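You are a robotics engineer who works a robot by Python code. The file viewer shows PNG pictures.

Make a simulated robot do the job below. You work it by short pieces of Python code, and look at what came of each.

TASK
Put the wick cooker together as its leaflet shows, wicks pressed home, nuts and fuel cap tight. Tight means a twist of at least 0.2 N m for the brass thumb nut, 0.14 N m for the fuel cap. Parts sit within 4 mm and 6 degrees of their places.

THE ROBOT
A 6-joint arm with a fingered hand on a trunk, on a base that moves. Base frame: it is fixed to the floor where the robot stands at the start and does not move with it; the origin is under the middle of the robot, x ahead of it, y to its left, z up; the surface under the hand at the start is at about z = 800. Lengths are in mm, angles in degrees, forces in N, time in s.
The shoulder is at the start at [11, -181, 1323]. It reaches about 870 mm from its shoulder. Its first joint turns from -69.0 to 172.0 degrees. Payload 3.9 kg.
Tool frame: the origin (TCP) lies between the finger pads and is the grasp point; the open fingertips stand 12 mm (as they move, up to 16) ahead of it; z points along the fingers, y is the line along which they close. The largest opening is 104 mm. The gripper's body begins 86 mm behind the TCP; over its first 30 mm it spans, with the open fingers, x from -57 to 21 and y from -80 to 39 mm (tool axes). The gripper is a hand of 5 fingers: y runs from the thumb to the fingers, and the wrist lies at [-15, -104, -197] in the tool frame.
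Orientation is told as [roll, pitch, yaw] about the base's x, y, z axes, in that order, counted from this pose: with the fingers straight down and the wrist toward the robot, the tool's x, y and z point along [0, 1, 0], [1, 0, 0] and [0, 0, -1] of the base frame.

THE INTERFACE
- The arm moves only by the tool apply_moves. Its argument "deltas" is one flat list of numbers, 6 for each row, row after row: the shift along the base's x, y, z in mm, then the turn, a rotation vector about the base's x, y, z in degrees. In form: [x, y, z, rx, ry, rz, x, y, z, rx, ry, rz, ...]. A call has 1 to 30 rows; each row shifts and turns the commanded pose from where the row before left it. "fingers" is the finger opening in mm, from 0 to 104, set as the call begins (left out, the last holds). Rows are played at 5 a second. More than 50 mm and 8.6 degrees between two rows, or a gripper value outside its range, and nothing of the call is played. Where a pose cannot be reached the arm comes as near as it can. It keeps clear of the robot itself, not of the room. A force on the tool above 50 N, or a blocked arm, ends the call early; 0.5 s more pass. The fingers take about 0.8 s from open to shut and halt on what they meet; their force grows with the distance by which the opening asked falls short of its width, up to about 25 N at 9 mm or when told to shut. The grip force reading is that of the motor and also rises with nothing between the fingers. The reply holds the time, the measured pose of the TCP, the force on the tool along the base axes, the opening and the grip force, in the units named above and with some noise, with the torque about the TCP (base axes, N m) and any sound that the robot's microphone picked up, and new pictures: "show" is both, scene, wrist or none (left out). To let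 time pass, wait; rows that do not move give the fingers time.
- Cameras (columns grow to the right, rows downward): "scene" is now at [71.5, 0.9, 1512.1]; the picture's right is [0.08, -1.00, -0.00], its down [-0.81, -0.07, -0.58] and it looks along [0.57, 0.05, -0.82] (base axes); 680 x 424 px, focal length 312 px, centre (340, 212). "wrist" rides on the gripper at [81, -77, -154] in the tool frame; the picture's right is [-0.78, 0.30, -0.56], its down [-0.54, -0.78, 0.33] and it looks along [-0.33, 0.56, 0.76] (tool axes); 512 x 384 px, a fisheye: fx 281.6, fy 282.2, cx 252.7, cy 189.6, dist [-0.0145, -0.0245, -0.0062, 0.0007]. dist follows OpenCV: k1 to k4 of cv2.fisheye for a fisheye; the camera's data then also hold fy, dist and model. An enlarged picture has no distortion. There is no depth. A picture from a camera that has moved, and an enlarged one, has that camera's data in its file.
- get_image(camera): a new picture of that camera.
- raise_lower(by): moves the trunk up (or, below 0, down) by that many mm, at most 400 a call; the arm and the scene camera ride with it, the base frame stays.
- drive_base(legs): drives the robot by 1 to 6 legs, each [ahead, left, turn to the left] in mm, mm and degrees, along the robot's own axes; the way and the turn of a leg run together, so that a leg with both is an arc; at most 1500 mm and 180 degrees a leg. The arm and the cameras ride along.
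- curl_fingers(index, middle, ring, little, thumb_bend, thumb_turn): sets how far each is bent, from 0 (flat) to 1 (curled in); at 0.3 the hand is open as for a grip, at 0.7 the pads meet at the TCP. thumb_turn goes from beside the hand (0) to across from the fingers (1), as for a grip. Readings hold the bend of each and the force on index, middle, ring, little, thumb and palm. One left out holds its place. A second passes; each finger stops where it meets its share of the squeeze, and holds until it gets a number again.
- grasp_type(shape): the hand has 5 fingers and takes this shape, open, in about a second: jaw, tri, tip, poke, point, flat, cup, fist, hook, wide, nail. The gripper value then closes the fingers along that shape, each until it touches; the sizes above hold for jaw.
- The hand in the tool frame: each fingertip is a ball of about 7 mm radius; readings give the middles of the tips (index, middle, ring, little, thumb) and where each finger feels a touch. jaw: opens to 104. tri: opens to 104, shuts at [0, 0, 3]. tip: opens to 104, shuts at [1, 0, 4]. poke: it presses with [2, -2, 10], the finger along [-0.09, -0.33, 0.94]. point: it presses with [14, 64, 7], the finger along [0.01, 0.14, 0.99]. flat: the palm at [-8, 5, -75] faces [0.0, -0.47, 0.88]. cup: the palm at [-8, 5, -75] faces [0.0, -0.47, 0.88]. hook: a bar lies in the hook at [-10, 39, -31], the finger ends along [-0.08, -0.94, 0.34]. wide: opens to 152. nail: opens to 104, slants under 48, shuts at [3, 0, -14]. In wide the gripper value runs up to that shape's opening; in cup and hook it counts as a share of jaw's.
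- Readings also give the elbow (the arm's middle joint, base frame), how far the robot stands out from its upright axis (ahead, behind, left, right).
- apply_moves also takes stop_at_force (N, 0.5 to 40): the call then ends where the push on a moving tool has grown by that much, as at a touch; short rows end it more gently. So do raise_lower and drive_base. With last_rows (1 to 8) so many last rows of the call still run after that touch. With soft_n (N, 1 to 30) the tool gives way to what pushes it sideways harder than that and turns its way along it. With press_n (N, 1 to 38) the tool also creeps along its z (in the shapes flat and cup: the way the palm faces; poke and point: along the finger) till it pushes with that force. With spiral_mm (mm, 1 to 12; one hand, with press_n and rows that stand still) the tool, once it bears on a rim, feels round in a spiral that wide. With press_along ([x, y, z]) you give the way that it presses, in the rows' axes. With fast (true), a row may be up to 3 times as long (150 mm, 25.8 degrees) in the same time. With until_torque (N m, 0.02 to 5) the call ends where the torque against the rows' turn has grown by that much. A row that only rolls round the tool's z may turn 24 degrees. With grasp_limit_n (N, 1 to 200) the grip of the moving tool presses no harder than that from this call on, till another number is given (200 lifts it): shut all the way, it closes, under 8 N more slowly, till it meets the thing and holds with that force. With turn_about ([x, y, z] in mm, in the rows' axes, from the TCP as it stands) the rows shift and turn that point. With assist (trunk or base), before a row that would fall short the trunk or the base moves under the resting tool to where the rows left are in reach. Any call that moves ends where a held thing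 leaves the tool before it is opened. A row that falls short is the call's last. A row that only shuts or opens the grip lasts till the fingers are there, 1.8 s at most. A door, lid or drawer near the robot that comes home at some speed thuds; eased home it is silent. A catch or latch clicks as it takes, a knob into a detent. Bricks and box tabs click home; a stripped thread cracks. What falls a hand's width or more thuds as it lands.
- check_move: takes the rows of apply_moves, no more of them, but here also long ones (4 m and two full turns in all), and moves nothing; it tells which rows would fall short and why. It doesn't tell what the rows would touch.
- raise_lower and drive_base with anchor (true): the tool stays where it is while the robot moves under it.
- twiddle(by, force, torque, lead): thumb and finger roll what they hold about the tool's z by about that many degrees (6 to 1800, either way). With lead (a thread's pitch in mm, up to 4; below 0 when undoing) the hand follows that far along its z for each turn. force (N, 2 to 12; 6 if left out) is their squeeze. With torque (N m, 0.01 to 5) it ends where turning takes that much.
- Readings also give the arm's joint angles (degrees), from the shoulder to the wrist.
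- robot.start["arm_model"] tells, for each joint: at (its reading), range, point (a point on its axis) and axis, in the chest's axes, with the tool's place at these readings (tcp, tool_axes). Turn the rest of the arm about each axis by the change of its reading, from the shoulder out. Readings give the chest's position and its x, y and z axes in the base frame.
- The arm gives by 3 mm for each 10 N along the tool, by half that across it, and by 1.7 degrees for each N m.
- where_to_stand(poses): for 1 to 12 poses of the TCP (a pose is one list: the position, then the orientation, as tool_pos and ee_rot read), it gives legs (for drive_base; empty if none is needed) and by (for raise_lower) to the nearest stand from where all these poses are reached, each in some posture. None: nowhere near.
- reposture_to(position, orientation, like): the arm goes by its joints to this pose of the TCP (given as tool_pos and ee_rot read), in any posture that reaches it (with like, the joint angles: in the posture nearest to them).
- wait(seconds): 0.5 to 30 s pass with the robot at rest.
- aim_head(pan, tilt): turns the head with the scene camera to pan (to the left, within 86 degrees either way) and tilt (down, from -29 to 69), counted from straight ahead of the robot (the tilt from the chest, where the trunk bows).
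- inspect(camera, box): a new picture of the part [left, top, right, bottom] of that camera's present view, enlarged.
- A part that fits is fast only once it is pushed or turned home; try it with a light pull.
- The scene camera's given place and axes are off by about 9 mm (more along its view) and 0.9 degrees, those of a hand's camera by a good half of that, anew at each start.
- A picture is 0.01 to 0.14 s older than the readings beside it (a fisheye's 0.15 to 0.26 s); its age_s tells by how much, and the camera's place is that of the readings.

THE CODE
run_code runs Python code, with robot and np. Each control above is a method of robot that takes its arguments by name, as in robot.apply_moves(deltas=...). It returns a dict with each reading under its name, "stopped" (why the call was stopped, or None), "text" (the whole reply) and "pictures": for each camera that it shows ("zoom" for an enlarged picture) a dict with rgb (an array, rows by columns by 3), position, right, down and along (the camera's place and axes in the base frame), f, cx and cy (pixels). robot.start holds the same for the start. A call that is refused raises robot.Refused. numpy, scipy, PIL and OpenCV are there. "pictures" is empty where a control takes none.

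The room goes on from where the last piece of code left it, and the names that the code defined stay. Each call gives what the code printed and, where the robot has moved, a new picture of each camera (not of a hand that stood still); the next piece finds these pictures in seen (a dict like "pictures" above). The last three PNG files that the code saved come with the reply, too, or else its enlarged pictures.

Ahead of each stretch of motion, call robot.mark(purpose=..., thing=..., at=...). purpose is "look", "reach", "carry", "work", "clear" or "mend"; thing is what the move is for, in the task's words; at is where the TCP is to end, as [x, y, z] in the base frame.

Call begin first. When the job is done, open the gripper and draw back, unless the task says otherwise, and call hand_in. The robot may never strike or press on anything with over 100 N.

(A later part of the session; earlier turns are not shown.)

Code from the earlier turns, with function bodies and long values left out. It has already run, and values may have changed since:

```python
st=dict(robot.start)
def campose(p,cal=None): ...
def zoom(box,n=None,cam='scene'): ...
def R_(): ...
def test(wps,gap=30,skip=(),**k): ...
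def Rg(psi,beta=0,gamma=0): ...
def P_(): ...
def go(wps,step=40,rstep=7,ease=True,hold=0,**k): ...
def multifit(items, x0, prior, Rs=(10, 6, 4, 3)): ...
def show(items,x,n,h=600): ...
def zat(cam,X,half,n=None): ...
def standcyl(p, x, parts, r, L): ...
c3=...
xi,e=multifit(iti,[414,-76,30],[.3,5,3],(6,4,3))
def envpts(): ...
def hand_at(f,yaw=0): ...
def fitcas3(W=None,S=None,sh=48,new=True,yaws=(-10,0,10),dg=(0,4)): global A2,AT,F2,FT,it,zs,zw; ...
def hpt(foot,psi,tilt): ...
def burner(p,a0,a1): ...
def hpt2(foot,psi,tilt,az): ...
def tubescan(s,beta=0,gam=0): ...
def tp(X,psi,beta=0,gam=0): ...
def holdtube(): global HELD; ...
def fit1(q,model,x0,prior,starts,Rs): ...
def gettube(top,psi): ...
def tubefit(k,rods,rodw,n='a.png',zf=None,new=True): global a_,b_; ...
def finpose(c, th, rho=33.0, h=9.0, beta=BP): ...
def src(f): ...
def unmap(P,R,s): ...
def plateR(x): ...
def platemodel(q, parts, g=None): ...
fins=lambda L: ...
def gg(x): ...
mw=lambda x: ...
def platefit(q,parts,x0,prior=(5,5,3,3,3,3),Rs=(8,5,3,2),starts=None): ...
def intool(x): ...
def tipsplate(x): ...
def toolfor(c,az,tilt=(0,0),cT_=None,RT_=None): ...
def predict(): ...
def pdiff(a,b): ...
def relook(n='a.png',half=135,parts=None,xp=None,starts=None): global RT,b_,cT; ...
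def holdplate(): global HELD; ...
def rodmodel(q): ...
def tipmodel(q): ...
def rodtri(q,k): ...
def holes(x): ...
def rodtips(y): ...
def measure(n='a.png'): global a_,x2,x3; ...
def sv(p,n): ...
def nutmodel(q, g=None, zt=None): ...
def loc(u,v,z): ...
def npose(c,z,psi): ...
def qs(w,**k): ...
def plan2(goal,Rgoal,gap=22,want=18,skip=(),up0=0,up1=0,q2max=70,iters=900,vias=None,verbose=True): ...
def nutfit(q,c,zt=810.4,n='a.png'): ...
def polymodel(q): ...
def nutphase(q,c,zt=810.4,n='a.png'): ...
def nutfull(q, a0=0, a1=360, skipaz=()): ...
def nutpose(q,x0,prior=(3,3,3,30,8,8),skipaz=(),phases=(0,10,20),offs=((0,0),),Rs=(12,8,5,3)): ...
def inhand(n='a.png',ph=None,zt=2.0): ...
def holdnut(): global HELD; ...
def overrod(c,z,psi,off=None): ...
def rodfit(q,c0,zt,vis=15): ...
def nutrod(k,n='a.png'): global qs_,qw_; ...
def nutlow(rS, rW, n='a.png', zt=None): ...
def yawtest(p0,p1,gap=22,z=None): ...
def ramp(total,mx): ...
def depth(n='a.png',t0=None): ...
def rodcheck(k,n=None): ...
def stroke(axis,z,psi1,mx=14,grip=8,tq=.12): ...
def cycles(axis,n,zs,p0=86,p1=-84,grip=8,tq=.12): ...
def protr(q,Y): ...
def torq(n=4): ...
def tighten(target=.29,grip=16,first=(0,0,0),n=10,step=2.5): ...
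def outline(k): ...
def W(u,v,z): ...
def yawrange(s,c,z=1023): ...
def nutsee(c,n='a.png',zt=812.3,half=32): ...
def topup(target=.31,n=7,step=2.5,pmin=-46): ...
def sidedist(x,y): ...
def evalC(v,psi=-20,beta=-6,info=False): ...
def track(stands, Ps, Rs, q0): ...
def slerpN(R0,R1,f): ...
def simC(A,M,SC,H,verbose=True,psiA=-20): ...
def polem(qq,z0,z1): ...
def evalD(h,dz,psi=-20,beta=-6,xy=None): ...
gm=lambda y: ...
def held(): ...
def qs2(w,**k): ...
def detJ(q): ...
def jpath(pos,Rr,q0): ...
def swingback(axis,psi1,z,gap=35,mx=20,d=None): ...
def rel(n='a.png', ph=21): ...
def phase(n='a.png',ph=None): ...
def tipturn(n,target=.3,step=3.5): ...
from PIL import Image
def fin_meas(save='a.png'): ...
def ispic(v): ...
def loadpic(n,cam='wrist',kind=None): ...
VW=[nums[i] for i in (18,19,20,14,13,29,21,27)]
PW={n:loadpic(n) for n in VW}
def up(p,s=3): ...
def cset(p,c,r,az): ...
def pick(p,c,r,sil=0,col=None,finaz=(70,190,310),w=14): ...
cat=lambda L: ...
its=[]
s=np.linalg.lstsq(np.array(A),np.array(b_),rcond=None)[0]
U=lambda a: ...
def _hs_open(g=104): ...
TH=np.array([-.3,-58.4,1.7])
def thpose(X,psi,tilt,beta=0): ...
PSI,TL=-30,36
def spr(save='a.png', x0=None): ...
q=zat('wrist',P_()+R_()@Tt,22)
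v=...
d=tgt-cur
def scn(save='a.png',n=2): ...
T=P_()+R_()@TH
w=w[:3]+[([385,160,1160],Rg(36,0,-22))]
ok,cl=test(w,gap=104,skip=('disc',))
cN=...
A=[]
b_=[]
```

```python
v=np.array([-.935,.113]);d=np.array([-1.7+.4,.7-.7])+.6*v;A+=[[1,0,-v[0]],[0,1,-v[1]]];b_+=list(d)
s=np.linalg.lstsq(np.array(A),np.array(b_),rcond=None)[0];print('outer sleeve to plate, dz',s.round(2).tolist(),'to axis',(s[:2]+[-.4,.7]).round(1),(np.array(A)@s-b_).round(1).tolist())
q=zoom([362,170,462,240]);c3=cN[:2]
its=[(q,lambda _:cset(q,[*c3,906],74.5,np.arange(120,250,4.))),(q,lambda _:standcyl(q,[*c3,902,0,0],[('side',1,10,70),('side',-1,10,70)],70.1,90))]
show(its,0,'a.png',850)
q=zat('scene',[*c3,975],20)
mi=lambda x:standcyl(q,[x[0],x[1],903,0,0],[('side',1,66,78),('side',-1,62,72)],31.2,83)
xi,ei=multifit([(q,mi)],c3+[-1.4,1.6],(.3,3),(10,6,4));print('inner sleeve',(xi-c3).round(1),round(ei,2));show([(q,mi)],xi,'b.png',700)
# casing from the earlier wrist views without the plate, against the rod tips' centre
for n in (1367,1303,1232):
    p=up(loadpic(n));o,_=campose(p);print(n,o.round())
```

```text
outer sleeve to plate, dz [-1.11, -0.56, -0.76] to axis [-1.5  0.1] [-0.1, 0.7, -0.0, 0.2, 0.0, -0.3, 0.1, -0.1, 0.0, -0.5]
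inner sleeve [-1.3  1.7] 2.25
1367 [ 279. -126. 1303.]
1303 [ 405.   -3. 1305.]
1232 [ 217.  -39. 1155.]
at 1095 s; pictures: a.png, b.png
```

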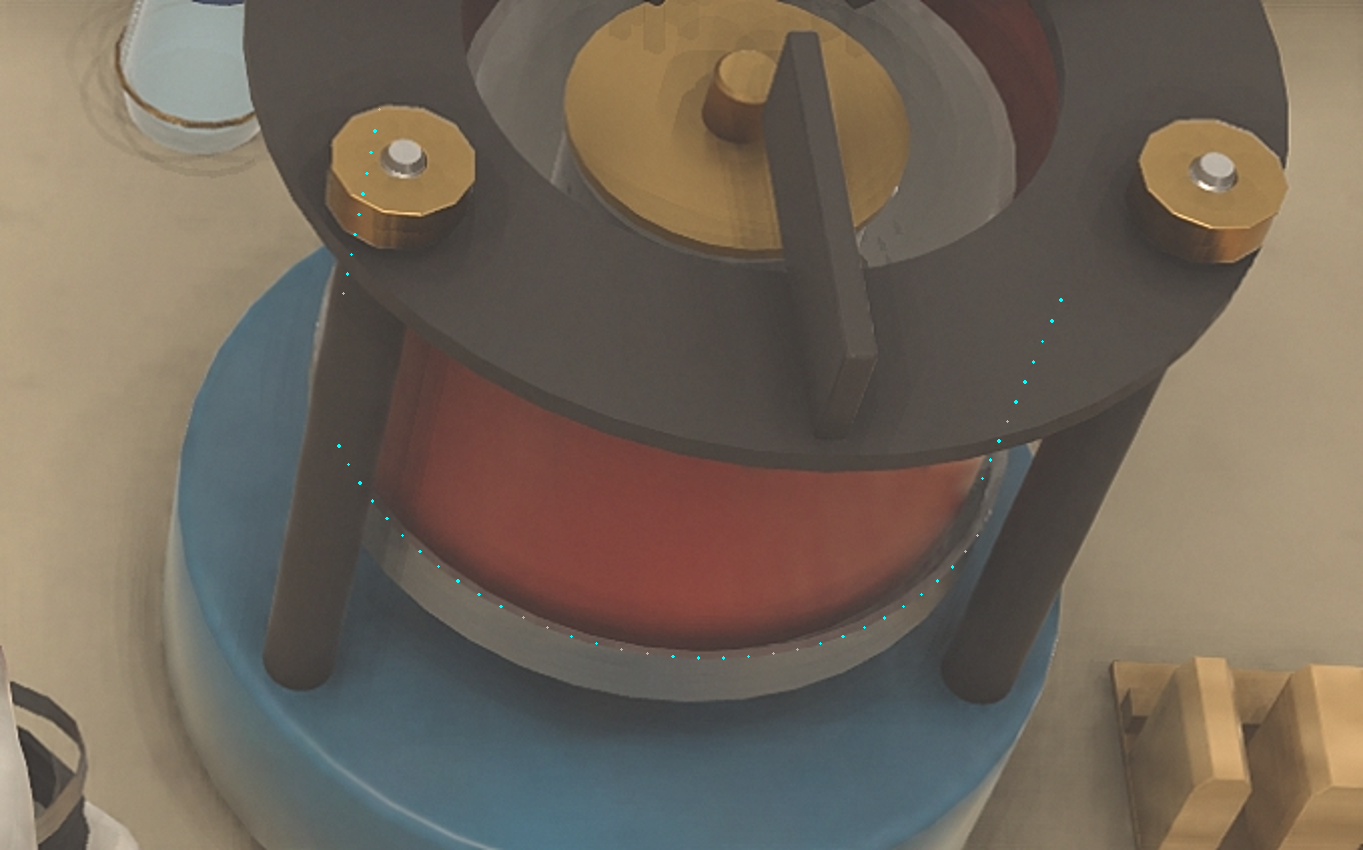

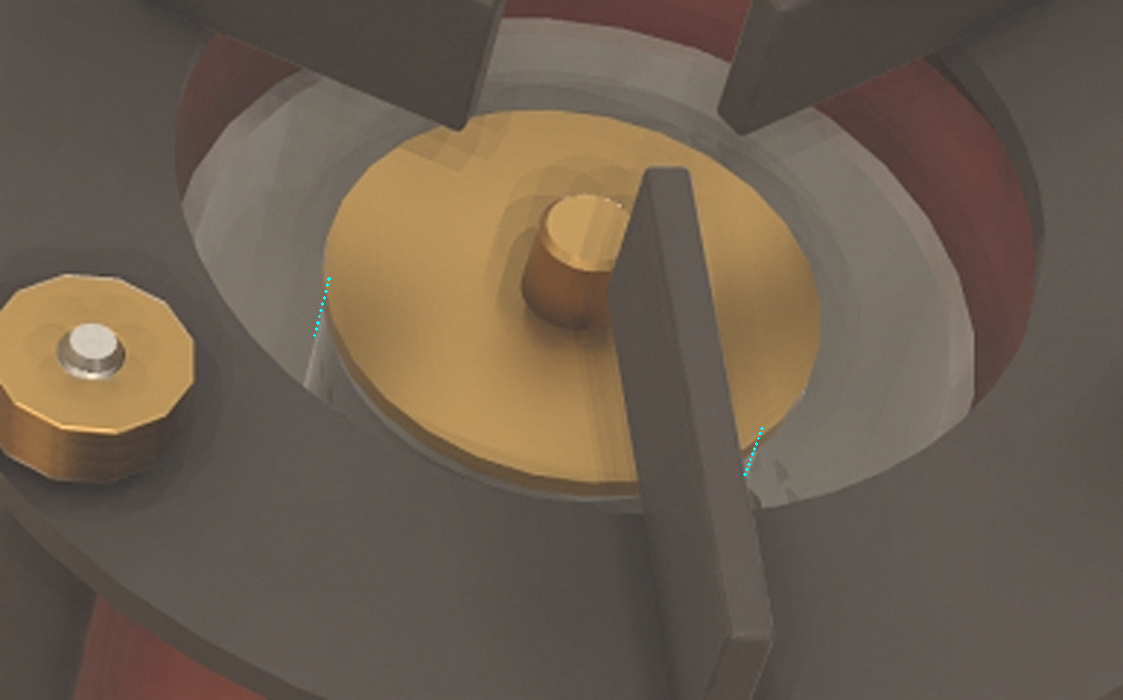

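Request:
hand_in()

```text
Handed in.
```

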